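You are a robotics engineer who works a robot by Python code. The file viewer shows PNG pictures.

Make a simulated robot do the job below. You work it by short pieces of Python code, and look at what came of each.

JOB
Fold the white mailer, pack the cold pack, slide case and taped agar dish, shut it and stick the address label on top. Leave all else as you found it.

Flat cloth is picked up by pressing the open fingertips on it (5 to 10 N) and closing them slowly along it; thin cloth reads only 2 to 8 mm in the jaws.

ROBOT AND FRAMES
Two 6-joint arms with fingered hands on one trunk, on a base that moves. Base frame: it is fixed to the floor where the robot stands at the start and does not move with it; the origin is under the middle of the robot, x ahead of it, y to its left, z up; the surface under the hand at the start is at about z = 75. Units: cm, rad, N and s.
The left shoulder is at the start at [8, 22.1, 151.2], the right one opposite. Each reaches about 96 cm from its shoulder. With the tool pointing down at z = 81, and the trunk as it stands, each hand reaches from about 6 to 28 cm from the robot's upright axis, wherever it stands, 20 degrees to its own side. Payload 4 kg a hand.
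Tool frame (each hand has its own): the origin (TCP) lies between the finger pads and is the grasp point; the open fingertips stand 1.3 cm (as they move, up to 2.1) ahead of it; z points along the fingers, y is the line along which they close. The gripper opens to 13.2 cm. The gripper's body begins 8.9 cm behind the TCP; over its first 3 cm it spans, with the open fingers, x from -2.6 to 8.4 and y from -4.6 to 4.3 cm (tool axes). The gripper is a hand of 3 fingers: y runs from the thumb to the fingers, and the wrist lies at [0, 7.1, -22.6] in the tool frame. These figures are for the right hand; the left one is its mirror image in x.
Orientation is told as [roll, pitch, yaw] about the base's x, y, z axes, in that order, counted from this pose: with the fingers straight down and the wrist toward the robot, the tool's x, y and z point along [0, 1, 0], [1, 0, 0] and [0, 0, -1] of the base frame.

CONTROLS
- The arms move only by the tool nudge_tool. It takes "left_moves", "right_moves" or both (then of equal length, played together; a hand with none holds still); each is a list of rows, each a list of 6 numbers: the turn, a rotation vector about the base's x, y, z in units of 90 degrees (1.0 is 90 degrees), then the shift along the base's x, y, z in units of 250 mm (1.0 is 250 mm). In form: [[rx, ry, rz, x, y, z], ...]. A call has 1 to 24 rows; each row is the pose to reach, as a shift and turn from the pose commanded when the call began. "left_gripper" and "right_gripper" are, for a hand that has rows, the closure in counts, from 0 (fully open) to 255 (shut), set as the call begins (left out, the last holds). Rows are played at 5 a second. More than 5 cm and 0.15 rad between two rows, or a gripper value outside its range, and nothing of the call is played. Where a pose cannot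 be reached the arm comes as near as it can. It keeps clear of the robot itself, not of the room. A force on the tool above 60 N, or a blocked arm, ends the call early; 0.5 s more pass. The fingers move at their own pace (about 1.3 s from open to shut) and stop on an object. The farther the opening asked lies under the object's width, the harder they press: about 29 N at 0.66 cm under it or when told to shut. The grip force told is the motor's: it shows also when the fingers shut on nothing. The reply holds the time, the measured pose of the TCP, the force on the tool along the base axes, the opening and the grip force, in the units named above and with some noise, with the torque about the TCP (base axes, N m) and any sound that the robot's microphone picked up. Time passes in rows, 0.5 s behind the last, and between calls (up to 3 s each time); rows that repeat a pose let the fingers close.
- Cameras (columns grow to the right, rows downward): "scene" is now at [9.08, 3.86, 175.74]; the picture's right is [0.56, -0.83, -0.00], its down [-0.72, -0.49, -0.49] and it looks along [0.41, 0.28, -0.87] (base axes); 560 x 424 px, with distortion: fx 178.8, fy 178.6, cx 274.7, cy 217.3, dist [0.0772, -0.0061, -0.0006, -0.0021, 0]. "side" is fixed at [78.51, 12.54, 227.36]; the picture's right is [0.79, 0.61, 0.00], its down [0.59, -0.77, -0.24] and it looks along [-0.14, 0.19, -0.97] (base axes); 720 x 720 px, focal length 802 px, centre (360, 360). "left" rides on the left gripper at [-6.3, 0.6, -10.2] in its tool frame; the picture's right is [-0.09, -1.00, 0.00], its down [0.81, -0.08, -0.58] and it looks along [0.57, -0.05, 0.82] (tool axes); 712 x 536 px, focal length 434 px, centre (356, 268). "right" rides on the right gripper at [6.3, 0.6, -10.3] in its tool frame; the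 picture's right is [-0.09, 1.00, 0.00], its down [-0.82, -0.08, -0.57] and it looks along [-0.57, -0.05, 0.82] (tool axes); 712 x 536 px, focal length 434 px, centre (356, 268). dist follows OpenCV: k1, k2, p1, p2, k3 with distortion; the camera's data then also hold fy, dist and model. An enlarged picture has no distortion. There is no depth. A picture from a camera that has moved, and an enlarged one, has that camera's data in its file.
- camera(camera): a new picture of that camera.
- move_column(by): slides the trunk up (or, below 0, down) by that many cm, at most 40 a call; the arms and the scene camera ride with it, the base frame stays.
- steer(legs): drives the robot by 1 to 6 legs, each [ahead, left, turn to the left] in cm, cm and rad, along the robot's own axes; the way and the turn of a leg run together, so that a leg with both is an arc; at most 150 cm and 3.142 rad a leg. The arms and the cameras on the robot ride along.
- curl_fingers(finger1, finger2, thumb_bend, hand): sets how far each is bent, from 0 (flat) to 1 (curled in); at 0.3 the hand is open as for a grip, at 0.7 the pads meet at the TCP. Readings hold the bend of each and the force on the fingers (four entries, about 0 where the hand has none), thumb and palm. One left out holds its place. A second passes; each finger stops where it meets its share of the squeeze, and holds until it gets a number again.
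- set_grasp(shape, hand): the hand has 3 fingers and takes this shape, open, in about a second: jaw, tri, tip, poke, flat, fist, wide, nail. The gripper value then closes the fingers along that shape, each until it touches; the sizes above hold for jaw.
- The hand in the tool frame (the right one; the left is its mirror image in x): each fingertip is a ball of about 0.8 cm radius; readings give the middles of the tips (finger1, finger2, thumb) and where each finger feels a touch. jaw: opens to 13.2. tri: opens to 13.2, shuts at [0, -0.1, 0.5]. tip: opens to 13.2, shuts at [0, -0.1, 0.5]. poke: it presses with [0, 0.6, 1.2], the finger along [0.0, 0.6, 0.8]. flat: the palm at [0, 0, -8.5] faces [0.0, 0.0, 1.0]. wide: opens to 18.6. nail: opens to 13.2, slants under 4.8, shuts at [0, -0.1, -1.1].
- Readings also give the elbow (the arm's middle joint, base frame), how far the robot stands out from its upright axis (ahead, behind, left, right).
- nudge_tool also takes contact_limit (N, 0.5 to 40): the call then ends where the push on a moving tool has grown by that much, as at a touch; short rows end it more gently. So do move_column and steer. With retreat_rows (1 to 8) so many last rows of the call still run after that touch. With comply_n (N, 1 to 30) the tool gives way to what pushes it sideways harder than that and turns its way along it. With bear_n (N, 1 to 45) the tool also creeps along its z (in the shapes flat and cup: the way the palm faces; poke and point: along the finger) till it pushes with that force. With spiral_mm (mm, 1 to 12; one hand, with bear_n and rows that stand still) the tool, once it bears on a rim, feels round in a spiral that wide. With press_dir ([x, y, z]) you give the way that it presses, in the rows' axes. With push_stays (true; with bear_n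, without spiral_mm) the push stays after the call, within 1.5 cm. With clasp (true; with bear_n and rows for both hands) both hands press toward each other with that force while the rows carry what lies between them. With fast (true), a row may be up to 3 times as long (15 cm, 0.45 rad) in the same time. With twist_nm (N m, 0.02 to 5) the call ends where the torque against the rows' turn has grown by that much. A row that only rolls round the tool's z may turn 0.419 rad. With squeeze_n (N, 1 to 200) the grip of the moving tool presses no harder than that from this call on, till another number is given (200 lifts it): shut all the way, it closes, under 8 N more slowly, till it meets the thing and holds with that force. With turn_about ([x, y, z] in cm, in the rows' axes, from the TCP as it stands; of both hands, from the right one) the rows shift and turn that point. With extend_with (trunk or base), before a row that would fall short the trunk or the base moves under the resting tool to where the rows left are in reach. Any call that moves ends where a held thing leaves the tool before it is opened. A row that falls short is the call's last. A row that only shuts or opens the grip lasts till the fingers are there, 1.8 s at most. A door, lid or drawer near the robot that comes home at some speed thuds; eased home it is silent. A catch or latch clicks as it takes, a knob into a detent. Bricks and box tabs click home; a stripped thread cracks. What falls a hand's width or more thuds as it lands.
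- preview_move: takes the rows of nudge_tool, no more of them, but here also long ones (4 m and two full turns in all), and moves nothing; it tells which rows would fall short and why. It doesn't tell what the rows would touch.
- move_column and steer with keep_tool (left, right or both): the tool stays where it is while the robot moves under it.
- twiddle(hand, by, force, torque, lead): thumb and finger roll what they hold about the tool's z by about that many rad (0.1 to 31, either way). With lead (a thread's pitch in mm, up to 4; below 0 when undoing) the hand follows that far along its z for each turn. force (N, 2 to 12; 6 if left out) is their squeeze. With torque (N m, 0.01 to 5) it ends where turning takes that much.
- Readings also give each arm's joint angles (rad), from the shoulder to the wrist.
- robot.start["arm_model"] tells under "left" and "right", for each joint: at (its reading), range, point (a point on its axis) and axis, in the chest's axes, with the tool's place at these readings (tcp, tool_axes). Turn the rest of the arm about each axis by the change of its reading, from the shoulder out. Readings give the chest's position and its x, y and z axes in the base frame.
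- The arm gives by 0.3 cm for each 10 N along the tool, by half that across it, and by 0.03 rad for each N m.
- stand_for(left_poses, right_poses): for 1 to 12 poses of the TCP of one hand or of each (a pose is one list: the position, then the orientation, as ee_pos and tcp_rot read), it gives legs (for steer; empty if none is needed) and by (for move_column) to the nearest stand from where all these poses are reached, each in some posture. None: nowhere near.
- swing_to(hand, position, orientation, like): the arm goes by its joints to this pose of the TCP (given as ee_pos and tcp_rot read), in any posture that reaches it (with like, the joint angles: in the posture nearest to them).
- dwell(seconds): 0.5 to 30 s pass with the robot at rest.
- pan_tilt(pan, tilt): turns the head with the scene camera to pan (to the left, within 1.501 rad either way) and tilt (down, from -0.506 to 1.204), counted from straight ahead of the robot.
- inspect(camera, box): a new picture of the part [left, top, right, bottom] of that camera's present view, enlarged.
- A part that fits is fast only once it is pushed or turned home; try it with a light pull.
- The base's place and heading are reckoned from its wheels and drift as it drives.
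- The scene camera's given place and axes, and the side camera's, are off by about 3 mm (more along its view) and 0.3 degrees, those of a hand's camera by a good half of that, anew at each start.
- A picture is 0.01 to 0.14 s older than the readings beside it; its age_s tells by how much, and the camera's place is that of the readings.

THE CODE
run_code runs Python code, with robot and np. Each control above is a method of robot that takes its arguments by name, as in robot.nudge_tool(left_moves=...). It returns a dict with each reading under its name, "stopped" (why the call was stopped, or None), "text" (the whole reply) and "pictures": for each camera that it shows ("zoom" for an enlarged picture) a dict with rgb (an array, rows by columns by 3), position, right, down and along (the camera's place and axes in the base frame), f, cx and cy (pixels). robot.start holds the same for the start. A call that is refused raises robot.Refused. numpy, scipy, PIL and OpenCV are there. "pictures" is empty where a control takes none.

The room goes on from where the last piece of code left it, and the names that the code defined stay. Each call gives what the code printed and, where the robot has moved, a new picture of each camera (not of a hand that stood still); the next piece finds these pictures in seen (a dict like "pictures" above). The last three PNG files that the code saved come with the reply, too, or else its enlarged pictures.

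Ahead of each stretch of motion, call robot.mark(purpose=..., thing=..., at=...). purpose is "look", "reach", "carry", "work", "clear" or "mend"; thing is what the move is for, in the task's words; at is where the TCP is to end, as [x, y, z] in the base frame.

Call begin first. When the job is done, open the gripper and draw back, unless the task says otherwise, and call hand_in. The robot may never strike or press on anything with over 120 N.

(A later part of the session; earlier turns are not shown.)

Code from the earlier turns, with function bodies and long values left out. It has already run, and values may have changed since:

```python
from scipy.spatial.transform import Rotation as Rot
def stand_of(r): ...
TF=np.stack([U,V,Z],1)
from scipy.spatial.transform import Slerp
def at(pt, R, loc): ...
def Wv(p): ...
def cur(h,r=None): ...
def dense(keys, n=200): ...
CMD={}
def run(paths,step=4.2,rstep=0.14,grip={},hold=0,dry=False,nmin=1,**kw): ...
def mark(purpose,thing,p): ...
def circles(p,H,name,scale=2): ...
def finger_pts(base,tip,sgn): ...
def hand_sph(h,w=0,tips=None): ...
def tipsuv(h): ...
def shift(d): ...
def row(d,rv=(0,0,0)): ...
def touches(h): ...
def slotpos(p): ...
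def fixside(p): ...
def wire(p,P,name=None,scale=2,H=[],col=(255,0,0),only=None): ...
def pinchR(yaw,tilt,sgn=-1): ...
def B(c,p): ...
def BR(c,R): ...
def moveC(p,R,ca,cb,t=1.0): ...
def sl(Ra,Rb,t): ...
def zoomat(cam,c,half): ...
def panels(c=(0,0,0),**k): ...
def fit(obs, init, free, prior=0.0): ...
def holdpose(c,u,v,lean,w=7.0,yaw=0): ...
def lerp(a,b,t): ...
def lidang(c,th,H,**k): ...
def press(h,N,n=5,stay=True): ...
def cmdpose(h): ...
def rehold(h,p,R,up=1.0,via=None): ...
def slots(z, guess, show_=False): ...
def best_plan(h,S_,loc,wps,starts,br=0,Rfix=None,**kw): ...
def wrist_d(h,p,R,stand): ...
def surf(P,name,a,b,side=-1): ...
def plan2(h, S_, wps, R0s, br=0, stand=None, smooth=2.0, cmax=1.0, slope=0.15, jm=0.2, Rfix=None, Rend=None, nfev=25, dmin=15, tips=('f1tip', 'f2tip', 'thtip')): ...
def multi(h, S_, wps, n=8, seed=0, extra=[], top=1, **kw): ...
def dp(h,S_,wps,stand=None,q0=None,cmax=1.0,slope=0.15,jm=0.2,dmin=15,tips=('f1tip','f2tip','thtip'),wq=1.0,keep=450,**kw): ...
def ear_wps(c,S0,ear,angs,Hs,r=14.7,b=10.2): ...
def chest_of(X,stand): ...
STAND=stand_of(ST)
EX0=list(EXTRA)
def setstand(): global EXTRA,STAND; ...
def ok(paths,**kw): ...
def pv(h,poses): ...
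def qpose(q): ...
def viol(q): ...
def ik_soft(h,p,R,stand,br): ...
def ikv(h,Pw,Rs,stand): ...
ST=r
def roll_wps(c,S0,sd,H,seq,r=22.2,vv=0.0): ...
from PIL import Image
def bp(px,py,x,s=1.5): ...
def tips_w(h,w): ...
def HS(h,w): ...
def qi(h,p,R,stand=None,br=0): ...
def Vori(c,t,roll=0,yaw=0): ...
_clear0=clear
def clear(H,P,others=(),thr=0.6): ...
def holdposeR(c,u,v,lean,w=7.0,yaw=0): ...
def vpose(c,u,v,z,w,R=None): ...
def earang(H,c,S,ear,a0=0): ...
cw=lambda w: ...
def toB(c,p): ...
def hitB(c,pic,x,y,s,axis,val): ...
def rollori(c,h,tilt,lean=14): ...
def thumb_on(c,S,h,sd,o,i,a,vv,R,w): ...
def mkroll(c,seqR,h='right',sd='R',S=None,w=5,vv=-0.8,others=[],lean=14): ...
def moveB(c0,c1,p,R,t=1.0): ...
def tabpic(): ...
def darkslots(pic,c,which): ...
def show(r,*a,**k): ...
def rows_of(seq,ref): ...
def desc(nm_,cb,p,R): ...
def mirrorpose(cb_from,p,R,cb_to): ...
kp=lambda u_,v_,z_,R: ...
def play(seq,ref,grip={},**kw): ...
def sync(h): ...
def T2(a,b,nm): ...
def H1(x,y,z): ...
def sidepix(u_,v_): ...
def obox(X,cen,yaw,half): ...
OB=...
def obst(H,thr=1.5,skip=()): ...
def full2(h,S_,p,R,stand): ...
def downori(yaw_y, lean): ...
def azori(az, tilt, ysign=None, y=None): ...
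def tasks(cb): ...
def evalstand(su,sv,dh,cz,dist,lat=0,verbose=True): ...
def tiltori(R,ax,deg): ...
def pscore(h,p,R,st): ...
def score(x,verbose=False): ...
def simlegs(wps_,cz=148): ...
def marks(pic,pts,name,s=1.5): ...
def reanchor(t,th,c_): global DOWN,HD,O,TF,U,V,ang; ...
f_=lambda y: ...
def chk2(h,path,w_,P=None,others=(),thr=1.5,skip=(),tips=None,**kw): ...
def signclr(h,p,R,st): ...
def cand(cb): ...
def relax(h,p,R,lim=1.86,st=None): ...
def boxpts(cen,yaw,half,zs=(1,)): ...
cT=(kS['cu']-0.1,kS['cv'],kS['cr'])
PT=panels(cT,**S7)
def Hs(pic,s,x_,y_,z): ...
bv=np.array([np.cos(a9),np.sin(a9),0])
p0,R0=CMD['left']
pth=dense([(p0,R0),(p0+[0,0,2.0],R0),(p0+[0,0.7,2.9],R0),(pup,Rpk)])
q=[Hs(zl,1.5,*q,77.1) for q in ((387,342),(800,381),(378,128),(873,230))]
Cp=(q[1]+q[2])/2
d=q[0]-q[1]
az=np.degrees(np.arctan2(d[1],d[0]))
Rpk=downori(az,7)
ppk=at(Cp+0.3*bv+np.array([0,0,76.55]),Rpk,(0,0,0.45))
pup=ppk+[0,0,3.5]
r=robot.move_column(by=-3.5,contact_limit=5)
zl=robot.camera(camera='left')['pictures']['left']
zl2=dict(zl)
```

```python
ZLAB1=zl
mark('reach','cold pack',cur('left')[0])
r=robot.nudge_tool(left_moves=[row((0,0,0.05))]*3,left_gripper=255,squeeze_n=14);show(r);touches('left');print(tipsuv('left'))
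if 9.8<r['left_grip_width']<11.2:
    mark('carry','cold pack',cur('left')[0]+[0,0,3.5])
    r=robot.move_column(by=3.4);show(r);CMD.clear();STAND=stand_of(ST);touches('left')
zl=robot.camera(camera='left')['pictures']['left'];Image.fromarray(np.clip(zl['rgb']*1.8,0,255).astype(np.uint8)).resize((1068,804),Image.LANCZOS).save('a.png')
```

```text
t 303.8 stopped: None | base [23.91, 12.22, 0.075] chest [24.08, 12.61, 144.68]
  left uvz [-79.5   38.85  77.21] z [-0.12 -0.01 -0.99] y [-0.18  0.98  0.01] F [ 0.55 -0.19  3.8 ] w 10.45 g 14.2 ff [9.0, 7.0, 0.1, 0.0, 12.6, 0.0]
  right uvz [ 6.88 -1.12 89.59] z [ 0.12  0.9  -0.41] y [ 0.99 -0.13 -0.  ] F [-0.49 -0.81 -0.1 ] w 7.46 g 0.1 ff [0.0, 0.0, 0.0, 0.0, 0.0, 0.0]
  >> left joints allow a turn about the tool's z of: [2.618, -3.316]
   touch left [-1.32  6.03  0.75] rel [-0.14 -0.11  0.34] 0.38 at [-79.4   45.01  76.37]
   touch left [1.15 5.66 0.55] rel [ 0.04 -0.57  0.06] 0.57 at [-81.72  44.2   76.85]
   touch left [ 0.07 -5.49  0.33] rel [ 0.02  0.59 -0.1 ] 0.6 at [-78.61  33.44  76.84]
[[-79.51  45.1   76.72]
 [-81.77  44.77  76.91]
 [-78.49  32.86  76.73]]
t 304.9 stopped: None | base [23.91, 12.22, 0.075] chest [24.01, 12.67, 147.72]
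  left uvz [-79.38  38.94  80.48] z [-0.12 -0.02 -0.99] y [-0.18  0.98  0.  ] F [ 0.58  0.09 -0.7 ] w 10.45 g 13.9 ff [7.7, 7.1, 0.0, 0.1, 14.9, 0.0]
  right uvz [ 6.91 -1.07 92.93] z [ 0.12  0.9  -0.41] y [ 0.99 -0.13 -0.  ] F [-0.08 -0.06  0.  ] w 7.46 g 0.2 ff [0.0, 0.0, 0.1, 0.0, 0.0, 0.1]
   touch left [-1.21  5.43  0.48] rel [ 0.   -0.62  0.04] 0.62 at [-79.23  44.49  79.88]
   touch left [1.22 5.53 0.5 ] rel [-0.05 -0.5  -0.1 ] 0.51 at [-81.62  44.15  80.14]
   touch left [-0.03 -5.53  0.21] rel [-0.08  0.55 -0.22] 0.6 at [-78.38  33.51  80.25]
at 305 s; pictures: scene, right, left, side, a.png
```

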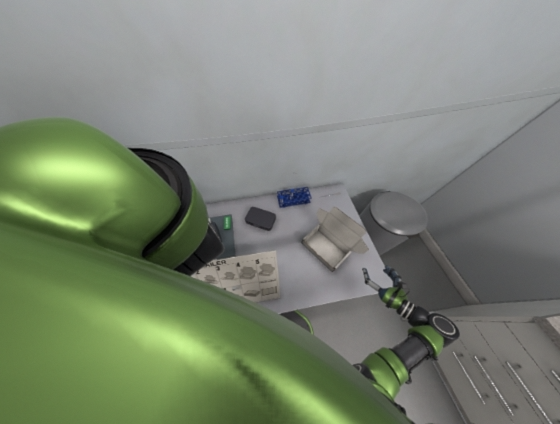

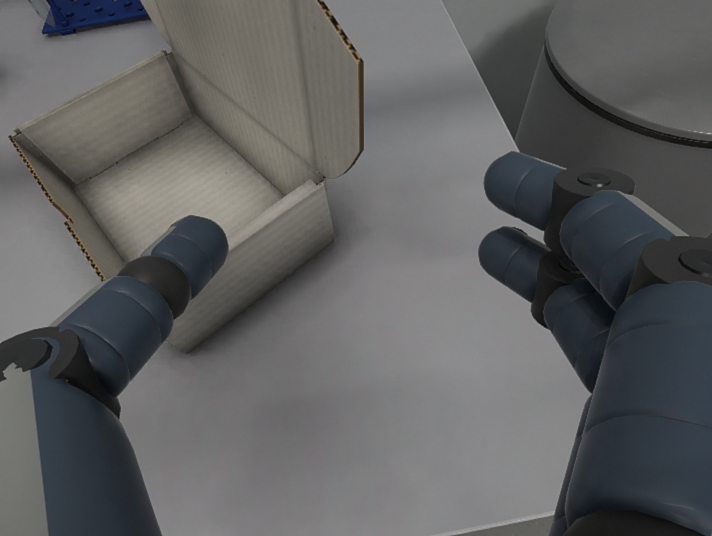

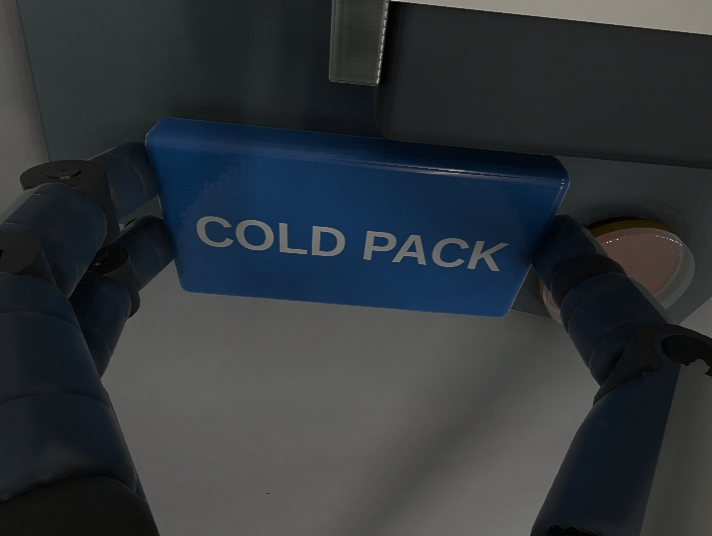

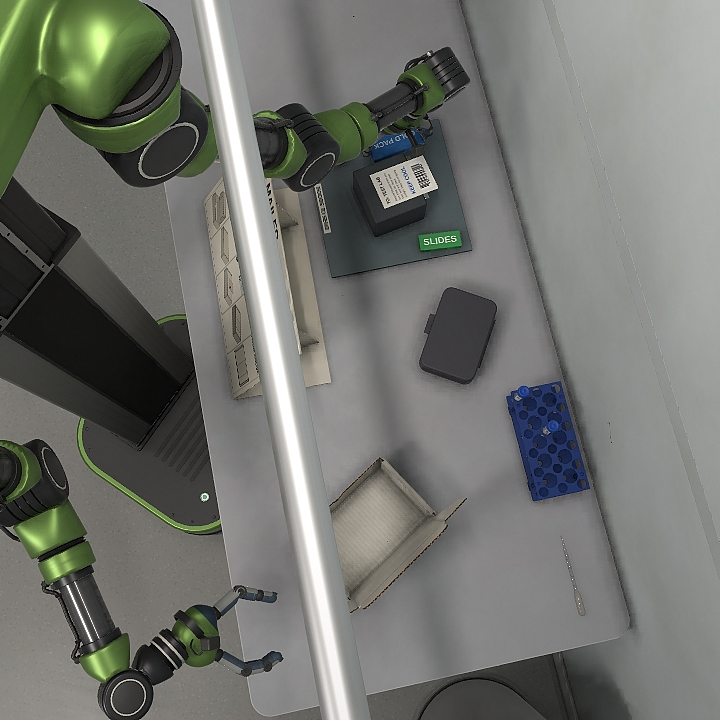

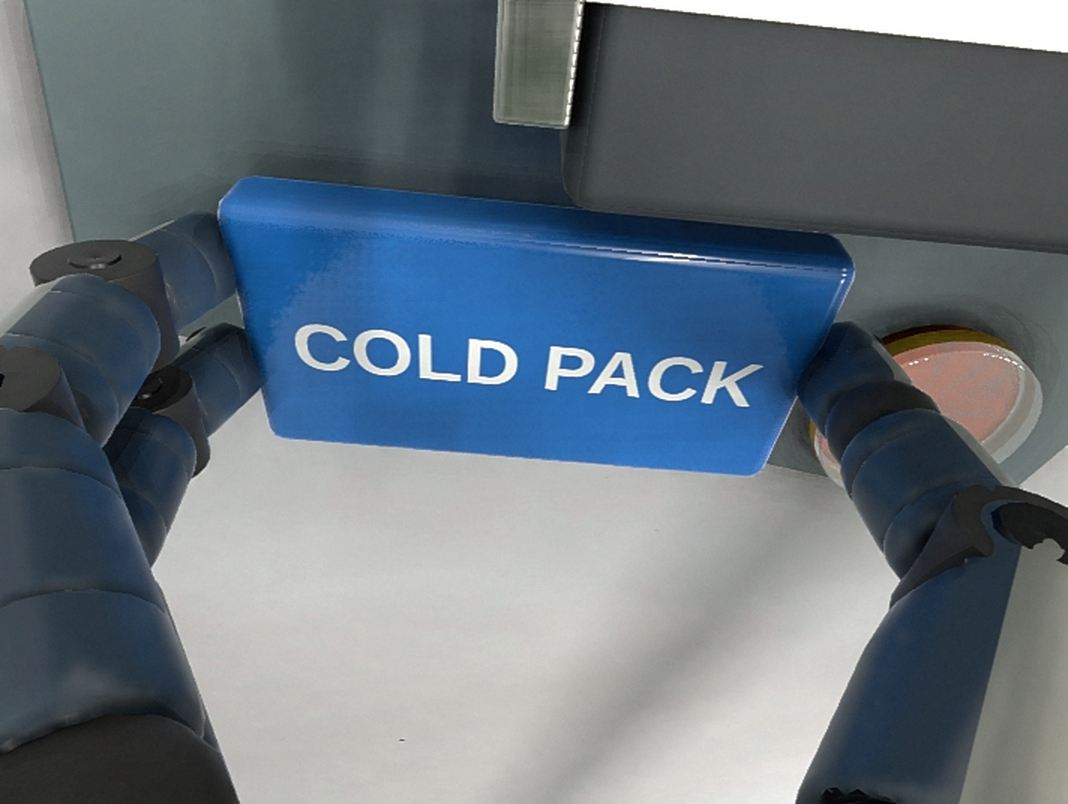

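```python
ZLAB2=zl;OB.pop('pack',None);OB['mat']=((-70.1,35.4,75.2),0,(15,14.4,0.5))
HRw=full2('right',HS('right',7.4),*cur('right'),STAND)
Bz=lambda u_,v_,z_:B(cT,(u_,v_,75.25+z_))
for v_ in (3.3,-2.8):
    Rb=downori(cT[2],7);pb=Bz(0,v_,1.65);print(v_,ik_soft('left',Wv(pb),Rb,STAND,0)[1].round(1),qi('left',pb,Rb),_clear0(full2('left',HS('left',12),pb,Rb,STAND),PT,[HRw],1.5),signclr('left',pb,Rb,STAND))
p0,R0=sync('left')
def yawori(t): return downori(100.3+(cT[2]-100.3)*t,7)
keys=[(p0,R0),relax('left',p0+[0,0,3],R0,1.88),relax('left',p0+[0.8,0,7.5],R0,1.88),relax('left',(-72,39.5,91.5),yawori(0.08)),relax('left',(-52,41,92.5),yawori(0.33)),relax('left',(-29,35,92),yawori(0.64)),relax('left',Bz(-5,-3.5,14.5),yawori(0.92)),(Bz(-0.3,-2.8,10.5),Rb)]
pathC=dense(keys)
for p,R in keys: print(p,(TF.T@R)[:,2],qi('left',p,R))
chk2('left',pathC,10.5,PT,[HRw],3.5);print(ok({'left':pathC}))
pathE=dense([keys[-1],(Bz(0,-2.8,8),Rb),(pb+[0,0,0.5],Rb)]);chk2('left',pathE,10.5,PT,[HRw],3.5,step=1)
```

```text
3.3 71.7 q [-0.57  0.62  0.44 -0.72 -1.3  -0.89] m 0.14 D 72 wd 53 {'f1-base': 1.0, 'f1tip-base': 0.1, 'f2-base': 1.3, 'f2tip-base': 0.4, 'th-base': 1.2, 'thtip-base': 0.3, 'f2-back': 1.5, 'f2tip-back': 1.3, 'palm-lid': 1.3, 'f1-table': 1.3, 'f1tip-table': 0.4, 'f2tip-table': 0.7, 'th-table': 1.5, 'thtip-table': 0.6} 12.633040210399127
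-2.8 67.6 q [-0.61  0.33  0.93 -0.69 -1.48 -1.  ] m 0.53 D 68 wd 47 {'f1-base': 1.0, 'f1tip-base': 0.1, 'f2-base': 1.3, 'f2tip-base': 0.4, 'th-base': 1.2, 'thtip-base': 0.3, 'f1-table': 1.3, 'f1tip-table': 0.4, 'f2tip-table': 0.7, 'th-table': 1.5, 'thtip-table': 0.6} 6.937113112188322
[-79.38  38.94  80.48] [-0.12 -0.02 -0.99] q [ 1.29  0.47  0.81 -0.31 -1.92 -0.28] m 0.09 D 69 wd 52
[-79.38  38.94  83.48] [-0.25  0.23 -0.94] q [ 1.29  0.21  1.31 -0.3  -1.88 -0.27] m 0.13 D 62 wd 46
[-78.58  38.94  87.98] [-0.32  0.36 -0.88] q [ 1.28  0.09  1.59 -0.3  -1.87 -0.25] m 0.14 D 56 wd 42
[-72.   39.5  91.5] [-0.29  0.49 -0.82] q [ 1.13 -0.05  1.83 -0.34 -1.85 -0.32] m 0.16 D 50 wd 36
[-52.   41.   92.5] [-0.01  0.54 -0.84] q [ 0.62 -0.12  1.92 -0.45 -1.86 -0.52] m 0.15 D 47 wd 34
[-29  35  92] [ 0.23  0.36 -0.9 ] q [ 0.02 -0.04  1.83 -0.59 -1.85 -0.82] m 0.16 D 50 wd 37
[-11.19  19.65  89.75] [ 0.14  0.1  -0.98] q [-0.51  0.18  1.51 -0.69 -1.85 -1.14] m 0.15 D 57 wd 45
[-8.13 16.02 85.75] [ 0.1   0.06 -0.99] q [-0.6   0.24  1.31 -0.7  -1.71 -1.19] m 0.30 D 61 wd 47
left n 25 margin 0.09 Dmax 67.2 maxdq 0.24 {'th-block': (3.0, 0), 'thtip-mat': (3.4, 0)}
True
left n 10 margin 0.31 Dmax 67.2 maxdq 0.05 {'f1tip-base': (0.6, 9), 'f2tip-base': (0.9, 9), 'thtip-base': (0.8, 9), 'f1tip-table': (0.9, 9)}
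at 305 s; pictures: scene, side
```

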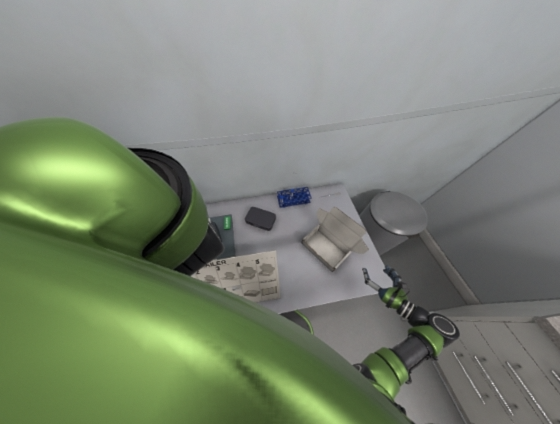

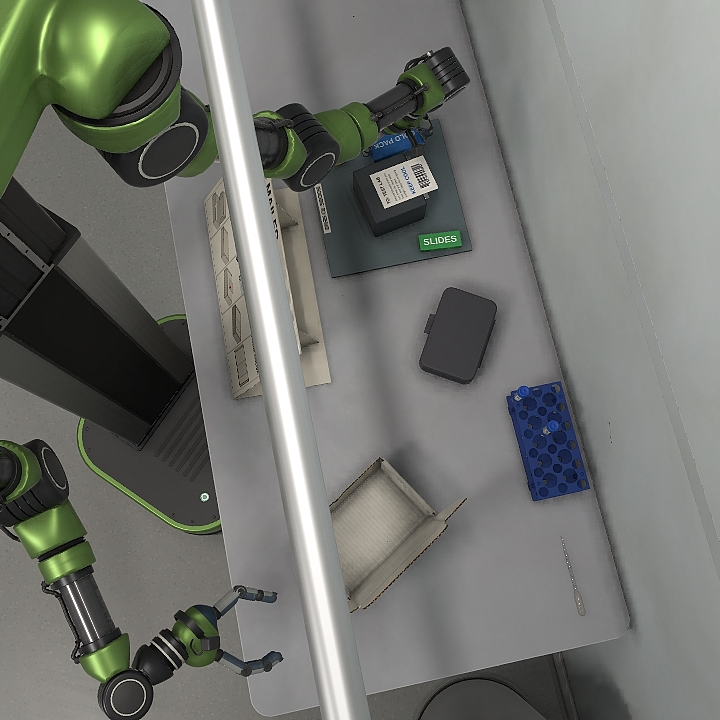

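```python
def jsample(h,path,dq=0.1,step=4.5,rstep=0.14,ease=True,nmax=None):
    qs=np.array([ik_soft(h,Wv(p),R,STAND,0)[0] for p,R in path]);qs=np.unwrap(qs,axis=0)
    d=[max(np.linalg.norm(path[i+1][0]-path[i][0])/step,Rot.from_matrix(path[i+1][1]@path[i][1].T).magnitude()/rstep,np.abs(qs[i+1,:4]-qs[i,:4]).max()/dq,1e-6) for i in range(len(path)-1)]
    s=np.r_[0,np.cumsum(d)];n=max(2,int(np.ceil(s[-1]+(1 if ease else 0))))
    w=np.ones(n)
    if ease and n>2: w[0]=w[-1]=0.5
    t=np.cumsum(w)/w.sum()*s[-1];ps=np.array([p for p,R in path]);S_=Slerp(s,Rot.from_matrix([R for p,R in path]))
    return [(np.array([np.interp(x_,s,ps[:,j]) for j in range(3)]),S_(min(x_,s[-1])).as_matrix()) for x_ in t]
def go(h,path,grip=None,dq=0.1,step=4.5,rstep=0.14,hold=0,split=None,**kw):
    seq=jsample(h,path,dq,step,rstep);seq+=[seq[-1]]*hold;n=len(seq);ref=path[0];print('rows',n)
    cuts=[n] if n<=24 else ([split if split else n-24,n] if n<=48 else [n-48,n-24,n]);i=0
    for j in cuts:
        r=play({h:seq[i:j]},{h:ref},{h:grip} if (grip is not None and i==0) else {},**kw)
        if r['stopped']: break
        ref=seq[j-1];i=j
    return r
print(len(jsample('left',pathC,0.11,4.7)))
mark('carry','cold pack',pb)
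r=go('left',pathC,dq=0.11,step=4.7)
touches('left')
zs_=zoomat('scene',(-6,17,80),17);wire(zs_,PT,'b.png',2,only=['base','oL','oR','front','back'])
zl=robot.camera(camera='left')['pictures']['left'];wire(zl,PT,'a.png',1.5,only=['base','oL','oR','front','back','iL','iR'])
```

```text
30
rows 30
t 306.6 stopped: None | base [23.91, 12.22, 0.075] chest [24.01, 12.48, 147.77]
  left uvz [-79.25  38.79  84.7 ] z [-0.27  0.27 -0.92] y [-0.15  0.94  0.32] F [ 0.43  0.89 -0.7 ] w 10.48 g 14.4 ff [7.8, 7.1, 0.1, 0.0, 15.0, 0.0]
  right uvz [ 7.   -1.13 92.94] z [ 0.12  0.9  -0.41] y [ 0.99 -0.13 -0.  ] F [-0.19 -0.55 -0.3 ] w 7.46 g 0.1 ff [0.0, 0.1, 0.1, 0.0, 0.1, 0.0]
  >> left joints allow a turn about the tool's z of: [2.618, -3.316]
t 312.6 stopped: None | base [23.91, 12.22, 0.075] chest [24.1, 12.31, 147.81]
  left uvz [-8.04 15.75 85.75] z [ 0.1   0.06 -0.99] y [ 0.52 -0.85  0.  ] F [-0.59 -0.24 -0.6 ] w 10.45 g 14.1 ff [7.7, 6.9, 0.1, 0.1, 14.7, 0.0]
  right uvz [ 7.1 -1.1 92.9] z [ 0.12  0.9  -0.41] y [ 0.99 -0.13 -0.  ] F [-0.05 -0.56 -0.1 ] w 7.46 g 0.1 ff [0.0, 0.0, 0.1, 0.1, 0.0, 0.0]
  >> left joints allow a turn about the tool's z of: [1.571, -0.698]
   touch left [-1.23  5.46  0.52] rel [-0.02 -0.59  0.08] 0.6 at [-6.17 10.5  85.09]
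   touch left [1.11 5.53 0.63] rel [-0.12 -0.47  0.09] 0.49 at [-4.14 11.66 85.26]
   touch left [ 0.   -5.53  0.15] rel [-0.05  0.55 -0.28] 0.62 at [-10.93  20.47  85.6 ]
at 313 s; pictures: scene, left, side, b.png, a.png
```

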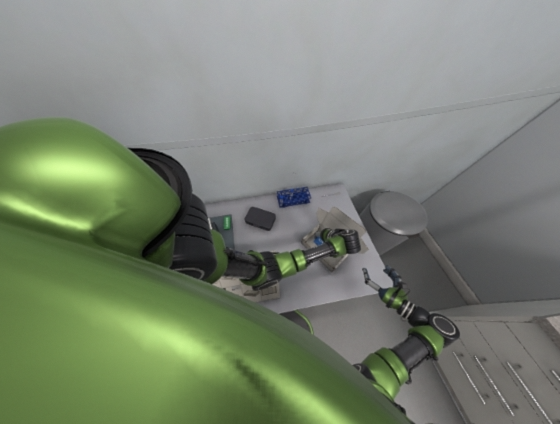

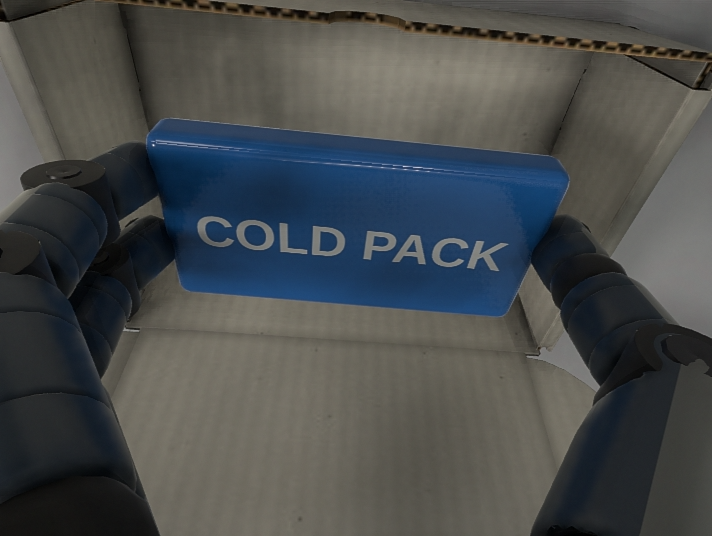

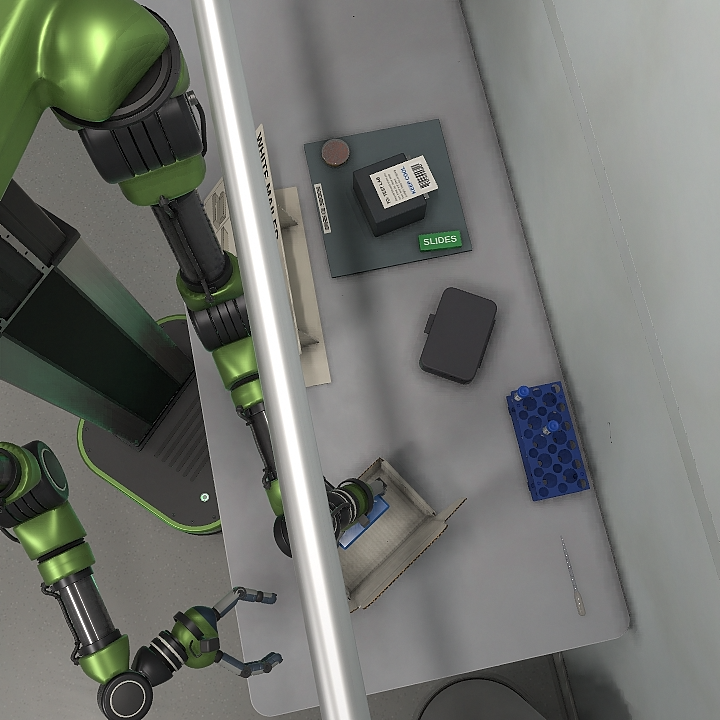

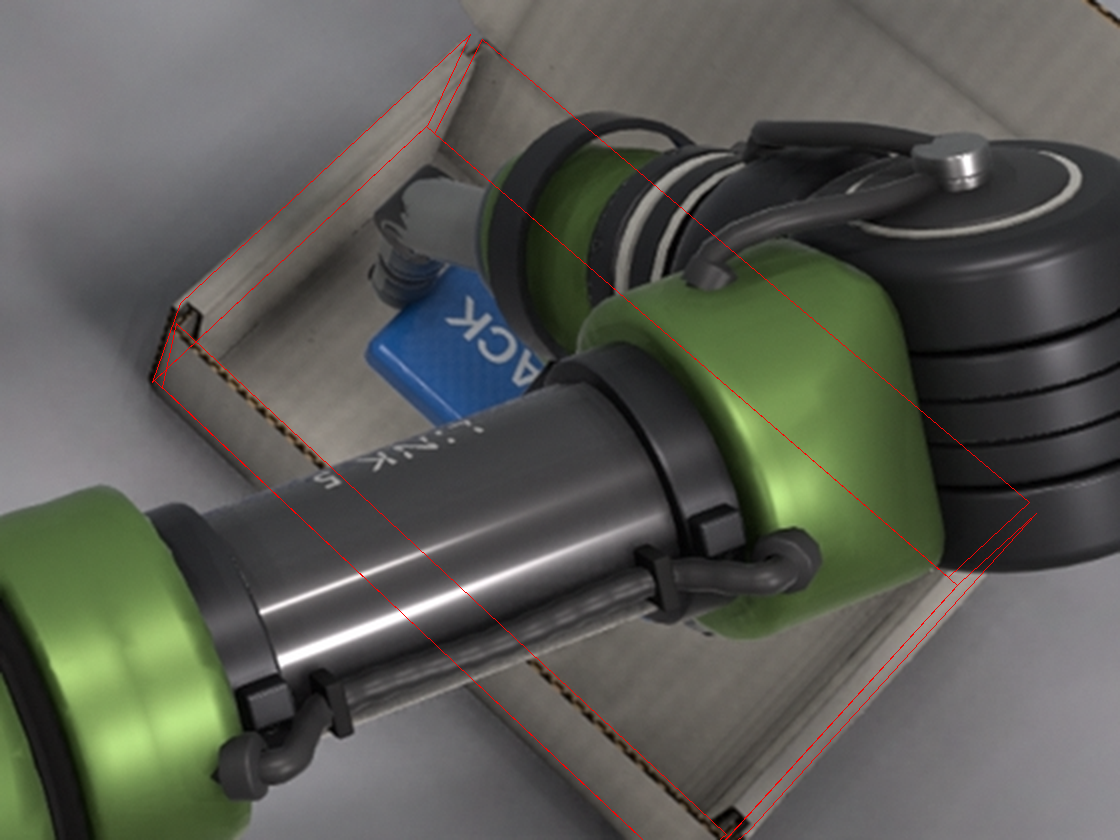

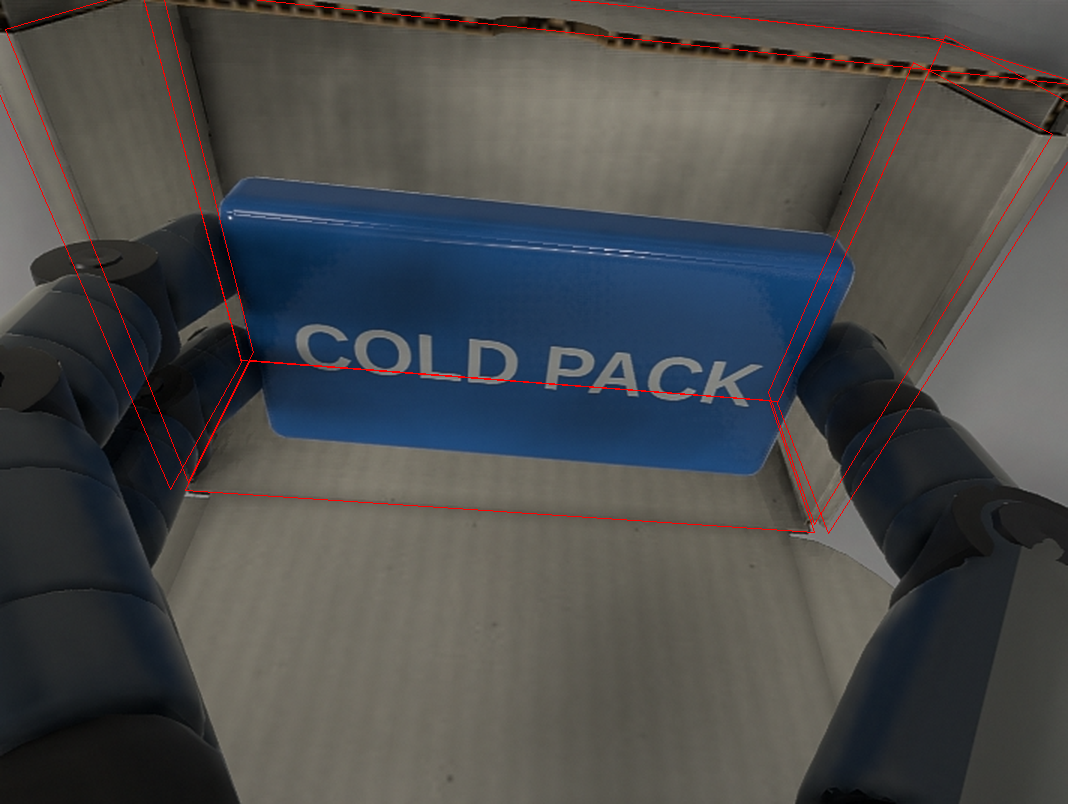

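```python
pb=Bz(0,-2.7,1.65)
pathE=dense([sync('left'),(Bz(0,-2.7,7.5),Rb),(pb+[0,0,0.7],Rb)])
r=go('left',pathE,dq=0.05,step=1.5)
r=robot.nudge_tool(left_moves=[row((0,0,-d)) for d in (0.25,0.5,0.7,0.9,1.05)],contact_limit=4);show(r);touches('left');print([toB(cT,t) for t in tipsuv('left')])
```

```text
rows 9
t 314.7 stopped: None | base [23.91, 12.22, 0.075] chest [24.12, 12.31, 147.81]
  left uvz [-7.85 15.92 77.54] z [ 0.1   0.06 -0.99] y [ 0.52 -0.85 -0.  ] F [-1.2  -0.75 -0.4 ] w 10.45 g 14.2 ff [7.8, 7.0, 0.0, 0.0, 14.6, 0.1]
  right uvz [ 7.1 -1.1 92.9] z [ 0.12  0.9  -0.41] y [ 0.99 -0.13 -0.  ] F [0.46 0.39 0.3 ] w 7.46 g 0.1 ff [0.0, 0.0, 0.0, 0.0, 0.0, 0.0]
  >> left joints allow a turn about the tool's z of: [1.745, -4.363]
t 316.0 stopped: None | base [23.91, 12.22, 0.075] chest [24.08, 12.31, 147.82]
  left uvz [-7.9  15.98 76.67] z [ 0.1   0.06 -0.99] y [ 0.52 -0.85  0.  ] F [-0.7  -0.72  2.6 ] w 10.37 g 13.8 ff [9.5, 8.1, 0.0, 0.0, 14.8, 0.0]
  right uvz [ 7.09 -1.11 92.91] z [ 0.12  0.9  -0.41] y [ 0.99 -0.13  0.  ] F [ 0.65 -0.76  1.3 ] w 7.46 g 0.0 ff [0.0, 0.1, 0.1, 0.0, 0.0, 0.1]
  >> left joints allow a turn about the tool's z of: [1.745, -4.363]
   touch left [-1.22  5.78  0.68] rel [-0.01 -0.27  0.24] 0.36 at [-5.84 10.46 75.87]
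   touch left [1.25 5.5  0.52] rel [ 0.08 -0.49  0.05] 0.5 at [-3.91 11.97 76.32]
   touch left [ 0.06 -5.48  0.25] rel [ 0.01  0.6  -0.18] 0.63 at [-10.7   20.69  76.41]
[array([ 5.9 , -3.79,  0.86]), array([ 5.85, -1.43,  1.11]), array([-6.22, -2.52,  0.98])]
at 316 s; pictures: scene, left, side
```

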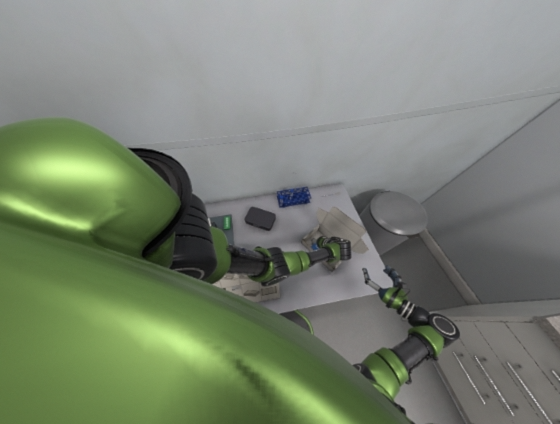

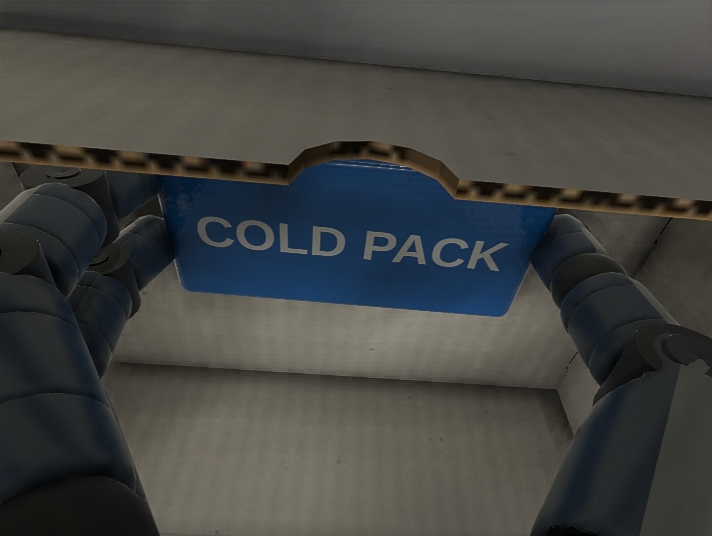

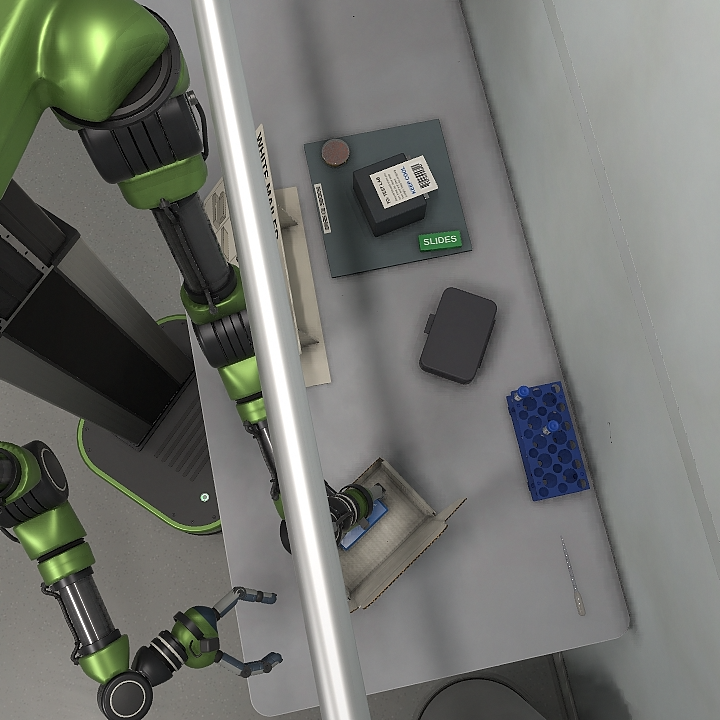

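```python
Cs=np.array(OB['slide'][0]);print(Cs)
for lean in (0,4):
  Rs_=downori(85.7,lean);psl=at(np.r_[Cs[:2],76.65],Rs_,(0,0,0.45))
  for dz in (0,2,3,4): print(lean,dz,ik_soft('left',Wv(psl+[0,0,dz]),Rs_,STAND,0)[1].round(1),qi('left',psl+[0,0,dz],Rs_))
Rs_=downori(85.7,2);psl=at(np.r_[Cs[:2],76.65],Rs_,(0,0,0.45))
p0,R0=sync('left')
yw=lambda t:downori(cT[2]+(85.7-cT[2])*t,7-5*t)
hov=relax('left',psl+[0,0,4.2],Rs_,1.93)
keys=[(p0,R0),(p0+[0,0,4],R0),(p0+[0,0,8.5],R0),relax('left',Bz(-5,-3.5,13.5),yw(0.08)),relax('left',(-27,34,90),yw(0.42)),relax('left',(-46,42,88.5),yw(0.8)),relax('left',psl+[1.5,0,7.2],yw(0.98),1.88),hov]
pathG=dense(keys)
for p,R in keys: print(p,(TF.T@R)[:,2],qi('left',p,R))
chk2('left',pathG,11.8,PT,[HRw],3.5);print(ok({'left':pathG}),len(jsample('left',pathG,0.1,4.7)))
```

```text
[-58.08  43.52  76.1 ]
0 0 69.7 q [ 0.88  0.46  0.73 -0.11 -1.88 -0.16] m 0.13 D 70 wd 50
0 2 68.3 q [ 0.88  0.41  0.86 -0.12 -1.97 -0.17] m 0.04 D 68 wd 50
0 3 67.6 q [ 0.88  0.4   0.92 -0.12 -2.01 -0.18] m -0.00 D 68 wd 50
0 4 67.0 q [ 0.88  0.39  0.97 -0.12 -2.05 -0.18] m -0.04 D 67 wd 50
4 0 69.5 q [ 0.85  0.45  0.75 -0.15 -1.88 -0.1 ] m 0.12 D 70 wd 50
4 2 68.2 q [ 0.85  0.41  0.88 -0.15 -1.97 -0.12] m 0.04 D 68 wd 50
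4 3 67.5 q [ 0.85  0.39  0.93 -0.15 -2.01 -0.12] m -0.00 D 67 wd 50
4 4 66.8 q [ 0.85  0.38  0.98 -0.16 -2.05 -0.13] m -0.04 D 67 wd 50
[-7.9  15.98 76.67] [ 0.1   0.06 -0.99] q [-0.6   0.33  0.91 -0.69 -1.47 -1.  ] m 0.54 D 68 wd 47
[-7.9  15.98 80.67] [ 0.1   0.06 -0.99] q [-0.6   0.28  1.11 -0.68 -1.58 -1.09] m 0.42 D 65 wd 47
[-7.9  15.98 85.17] [ 0.1   0.06 -0.99] q [-0.6   0.25  1.29 -0.69 -1.7  -1.18] m 0.31 D 62 wd 47
[-11.19  19.65  88.75] [ 0.08  0.08 -0.99] q [-0.51  0.22  1.43 -0.69 -1.86 -1.18] m 0.15 D 59 wd 46
[-27  34  90] [ 0.26  0.34 -0.91] q [-0.01 -0.02  1.76 -0.52 -1.85 -0.72] m 0.16 D 52 wd 38
[-46.   42.   88.5] [ 0.07  0.5  -0.86] q [ 0.55 -0.05  1.76 -0.26 -1.85 -0.3 ] m 0.15 D 52 wd 37
[-56.56  43.52  84.3 ] [-0.05  0.4  -0.92] q [ 0.83  0.07  1.53 -0.14 -1.88 -0.14] m 0.13 D 57 wd 41
[-58.06  43.52  81.3 ] [-0.05  0.24 -0.97] q [ 0.87  0.19  1.28 -0.13 -1.93 -0.14] m 0.08 D 62 wd 45
left n 23 margin 0.08 Dmax 66.2 maxdq 0.18 {'arm-sign': (2.8, 20), 'thtip-slide': (2.6, 22), 'th-block': (3.2, 22), 'thtip-block': (3.2, 22), 'thtip-mat': (2.8, 22), 'th-slide': (3.4, 22)}
True 26
at 316 s; pictures: scene, side
```

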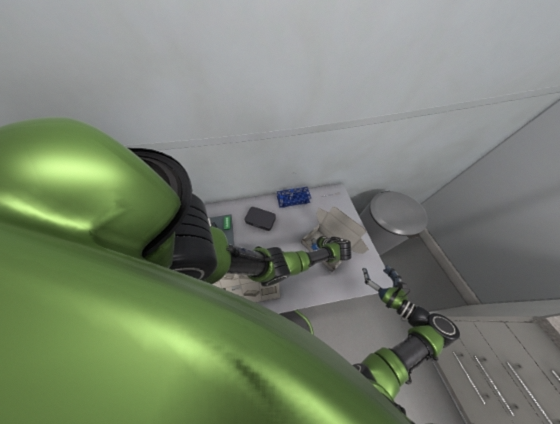

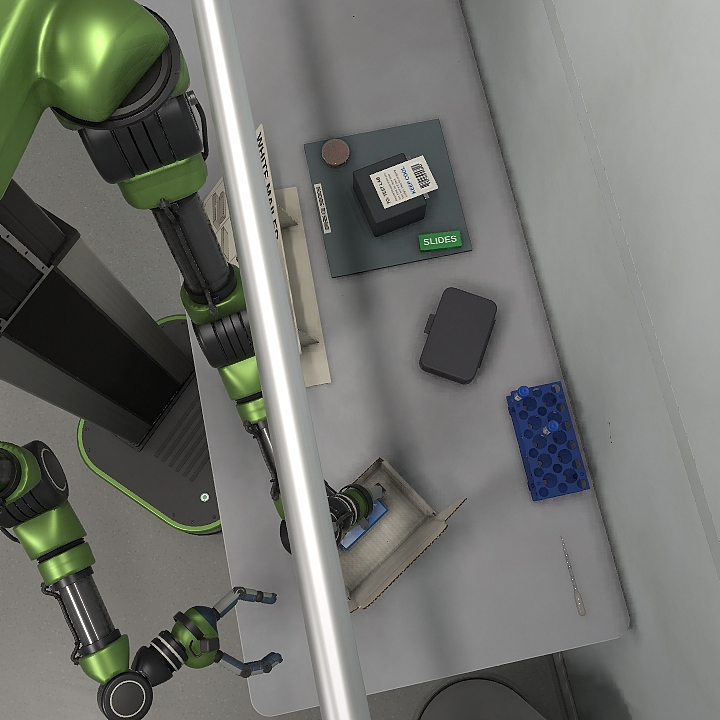

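```python
mark('clear','cold pack',p0+[0,0,8.5])
r=robot.nudge_tool(left_moves=[row((0,0,0.15))],left_gripper=cw(11.7));show(r)
p0,R0=sync('left');keys[0]=(p0,R0);pathG=dense(keys)
mark('reach','slide case',hov[0])
r=go('left',pathG,dq=0.11,step=4.8)
zl=robot.camera(camera='left')['pictures']['left'];zl2=dict(zl);zl2['rgb']=np.clip(zl['rgb']*1.5,0,255)
marks(zl2,boxpts(*OB['slide'],zs=(1,-1)),'a.png',2)
zs_=zoomat('scene',(-6,17,80),17);wire(zs_,PT,'b.png',2,only=['base','oL','oR','front','back'])
```

```text
t 316.8 stopped: None | base [23.91, 12.22, 0.075] chest [24.11, 12.3, 147.8]
  left uvz [-7.9  16.03 76.67] z [ 0.1   0.06 -0.99] y [ 0.52 -0.85  0.  ] F [ 0.33 -0.24 -0.1 ] w 11.3 g 0.0 ff [0.1, 0.0, 0.1, 0.0, 0.0, 0.0]
  right uvz [ 7.12 -1.1  92.9 ] z [ 0.12  0.9  -0.41] y [ 0.99 -0.13  0.  ] F [ 0.02 -0.64 -0.4 ] w 7.46 g 0.0 ff [0.0, 0.0, 0.0, 0.0, 0.0, 0.0]
  >> left joints allow a turn about the tool's z of: [1.745, -4.363]
rows 25
t 317.7 stopped: None | base [23.91, 12.22, 0.075] chest [24.1, 12.31, 147.81]
  left uvz [-7.92 16.01 77.73] z [ 0.1   0.06 -0.99] y [ 0.52 -0.85  0.  ] F [-0.12  0.29  0.3 ] w 11.66 g 0.1 ff [0.1, 0.0, 0.0, 0.1, 0.1, 0.0]
  right uvz [ 7.1  -1.11 92.9 ] z [ 0.12  0.9  -0.41] y [ 0.99 -0.13 -0.  ] F [-0.52 -0.31  0.1 ] w 7.46 g 0.0 ff [0.1, 0.0, 0.0, 0.0, 0.1, 0.0]
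  >> left joints allow a turn about the tool's z of: [1.745, -4.363]
t 323.4 stopped: None | base [23.91, 12.22, 0.075] chest [24.08, 12.58, 147.8]
  left uvz [-57.97  43.24  81.54] z [-0.06  0.24 -0.97] y [0.08 0.97 0.24] F [0.22 0.05 0.2 ] w 11.66 g 0.0 ff [0.0, 0.1, 0.0, 0.0, 0.0, 0.0]
  right uvz [ 6.9  -1.13 93.  ] z [ 0.12  0.9  -0.41] y [ 0.99 -0.13  0.  ] F [-0.7   0.06  0.9 ] w 7.46 g 0.0 ff [0.0, 0.1, 0.1, 0.1, 0.1, 0.0]
  >> left joints allow a turn about the tool's z of: [2.793, -3.142]
[-59.99  39.45  76.75] 982 460
[-59.36  47.83  76.75] 557 371
[-56.17  47.59  76.75] 552 209
[-56.8   39.21  76.75] 1039 297
[-59.99  39.45  75.45] 983 425
[-59.36  47.83  75.45] 580 343
[-56.17  47.59  75.45] 579 187
[-56.8   39.21  75.45] 1036 268
at 323 s; pictures: scene, left, side, a.png, b.png
```

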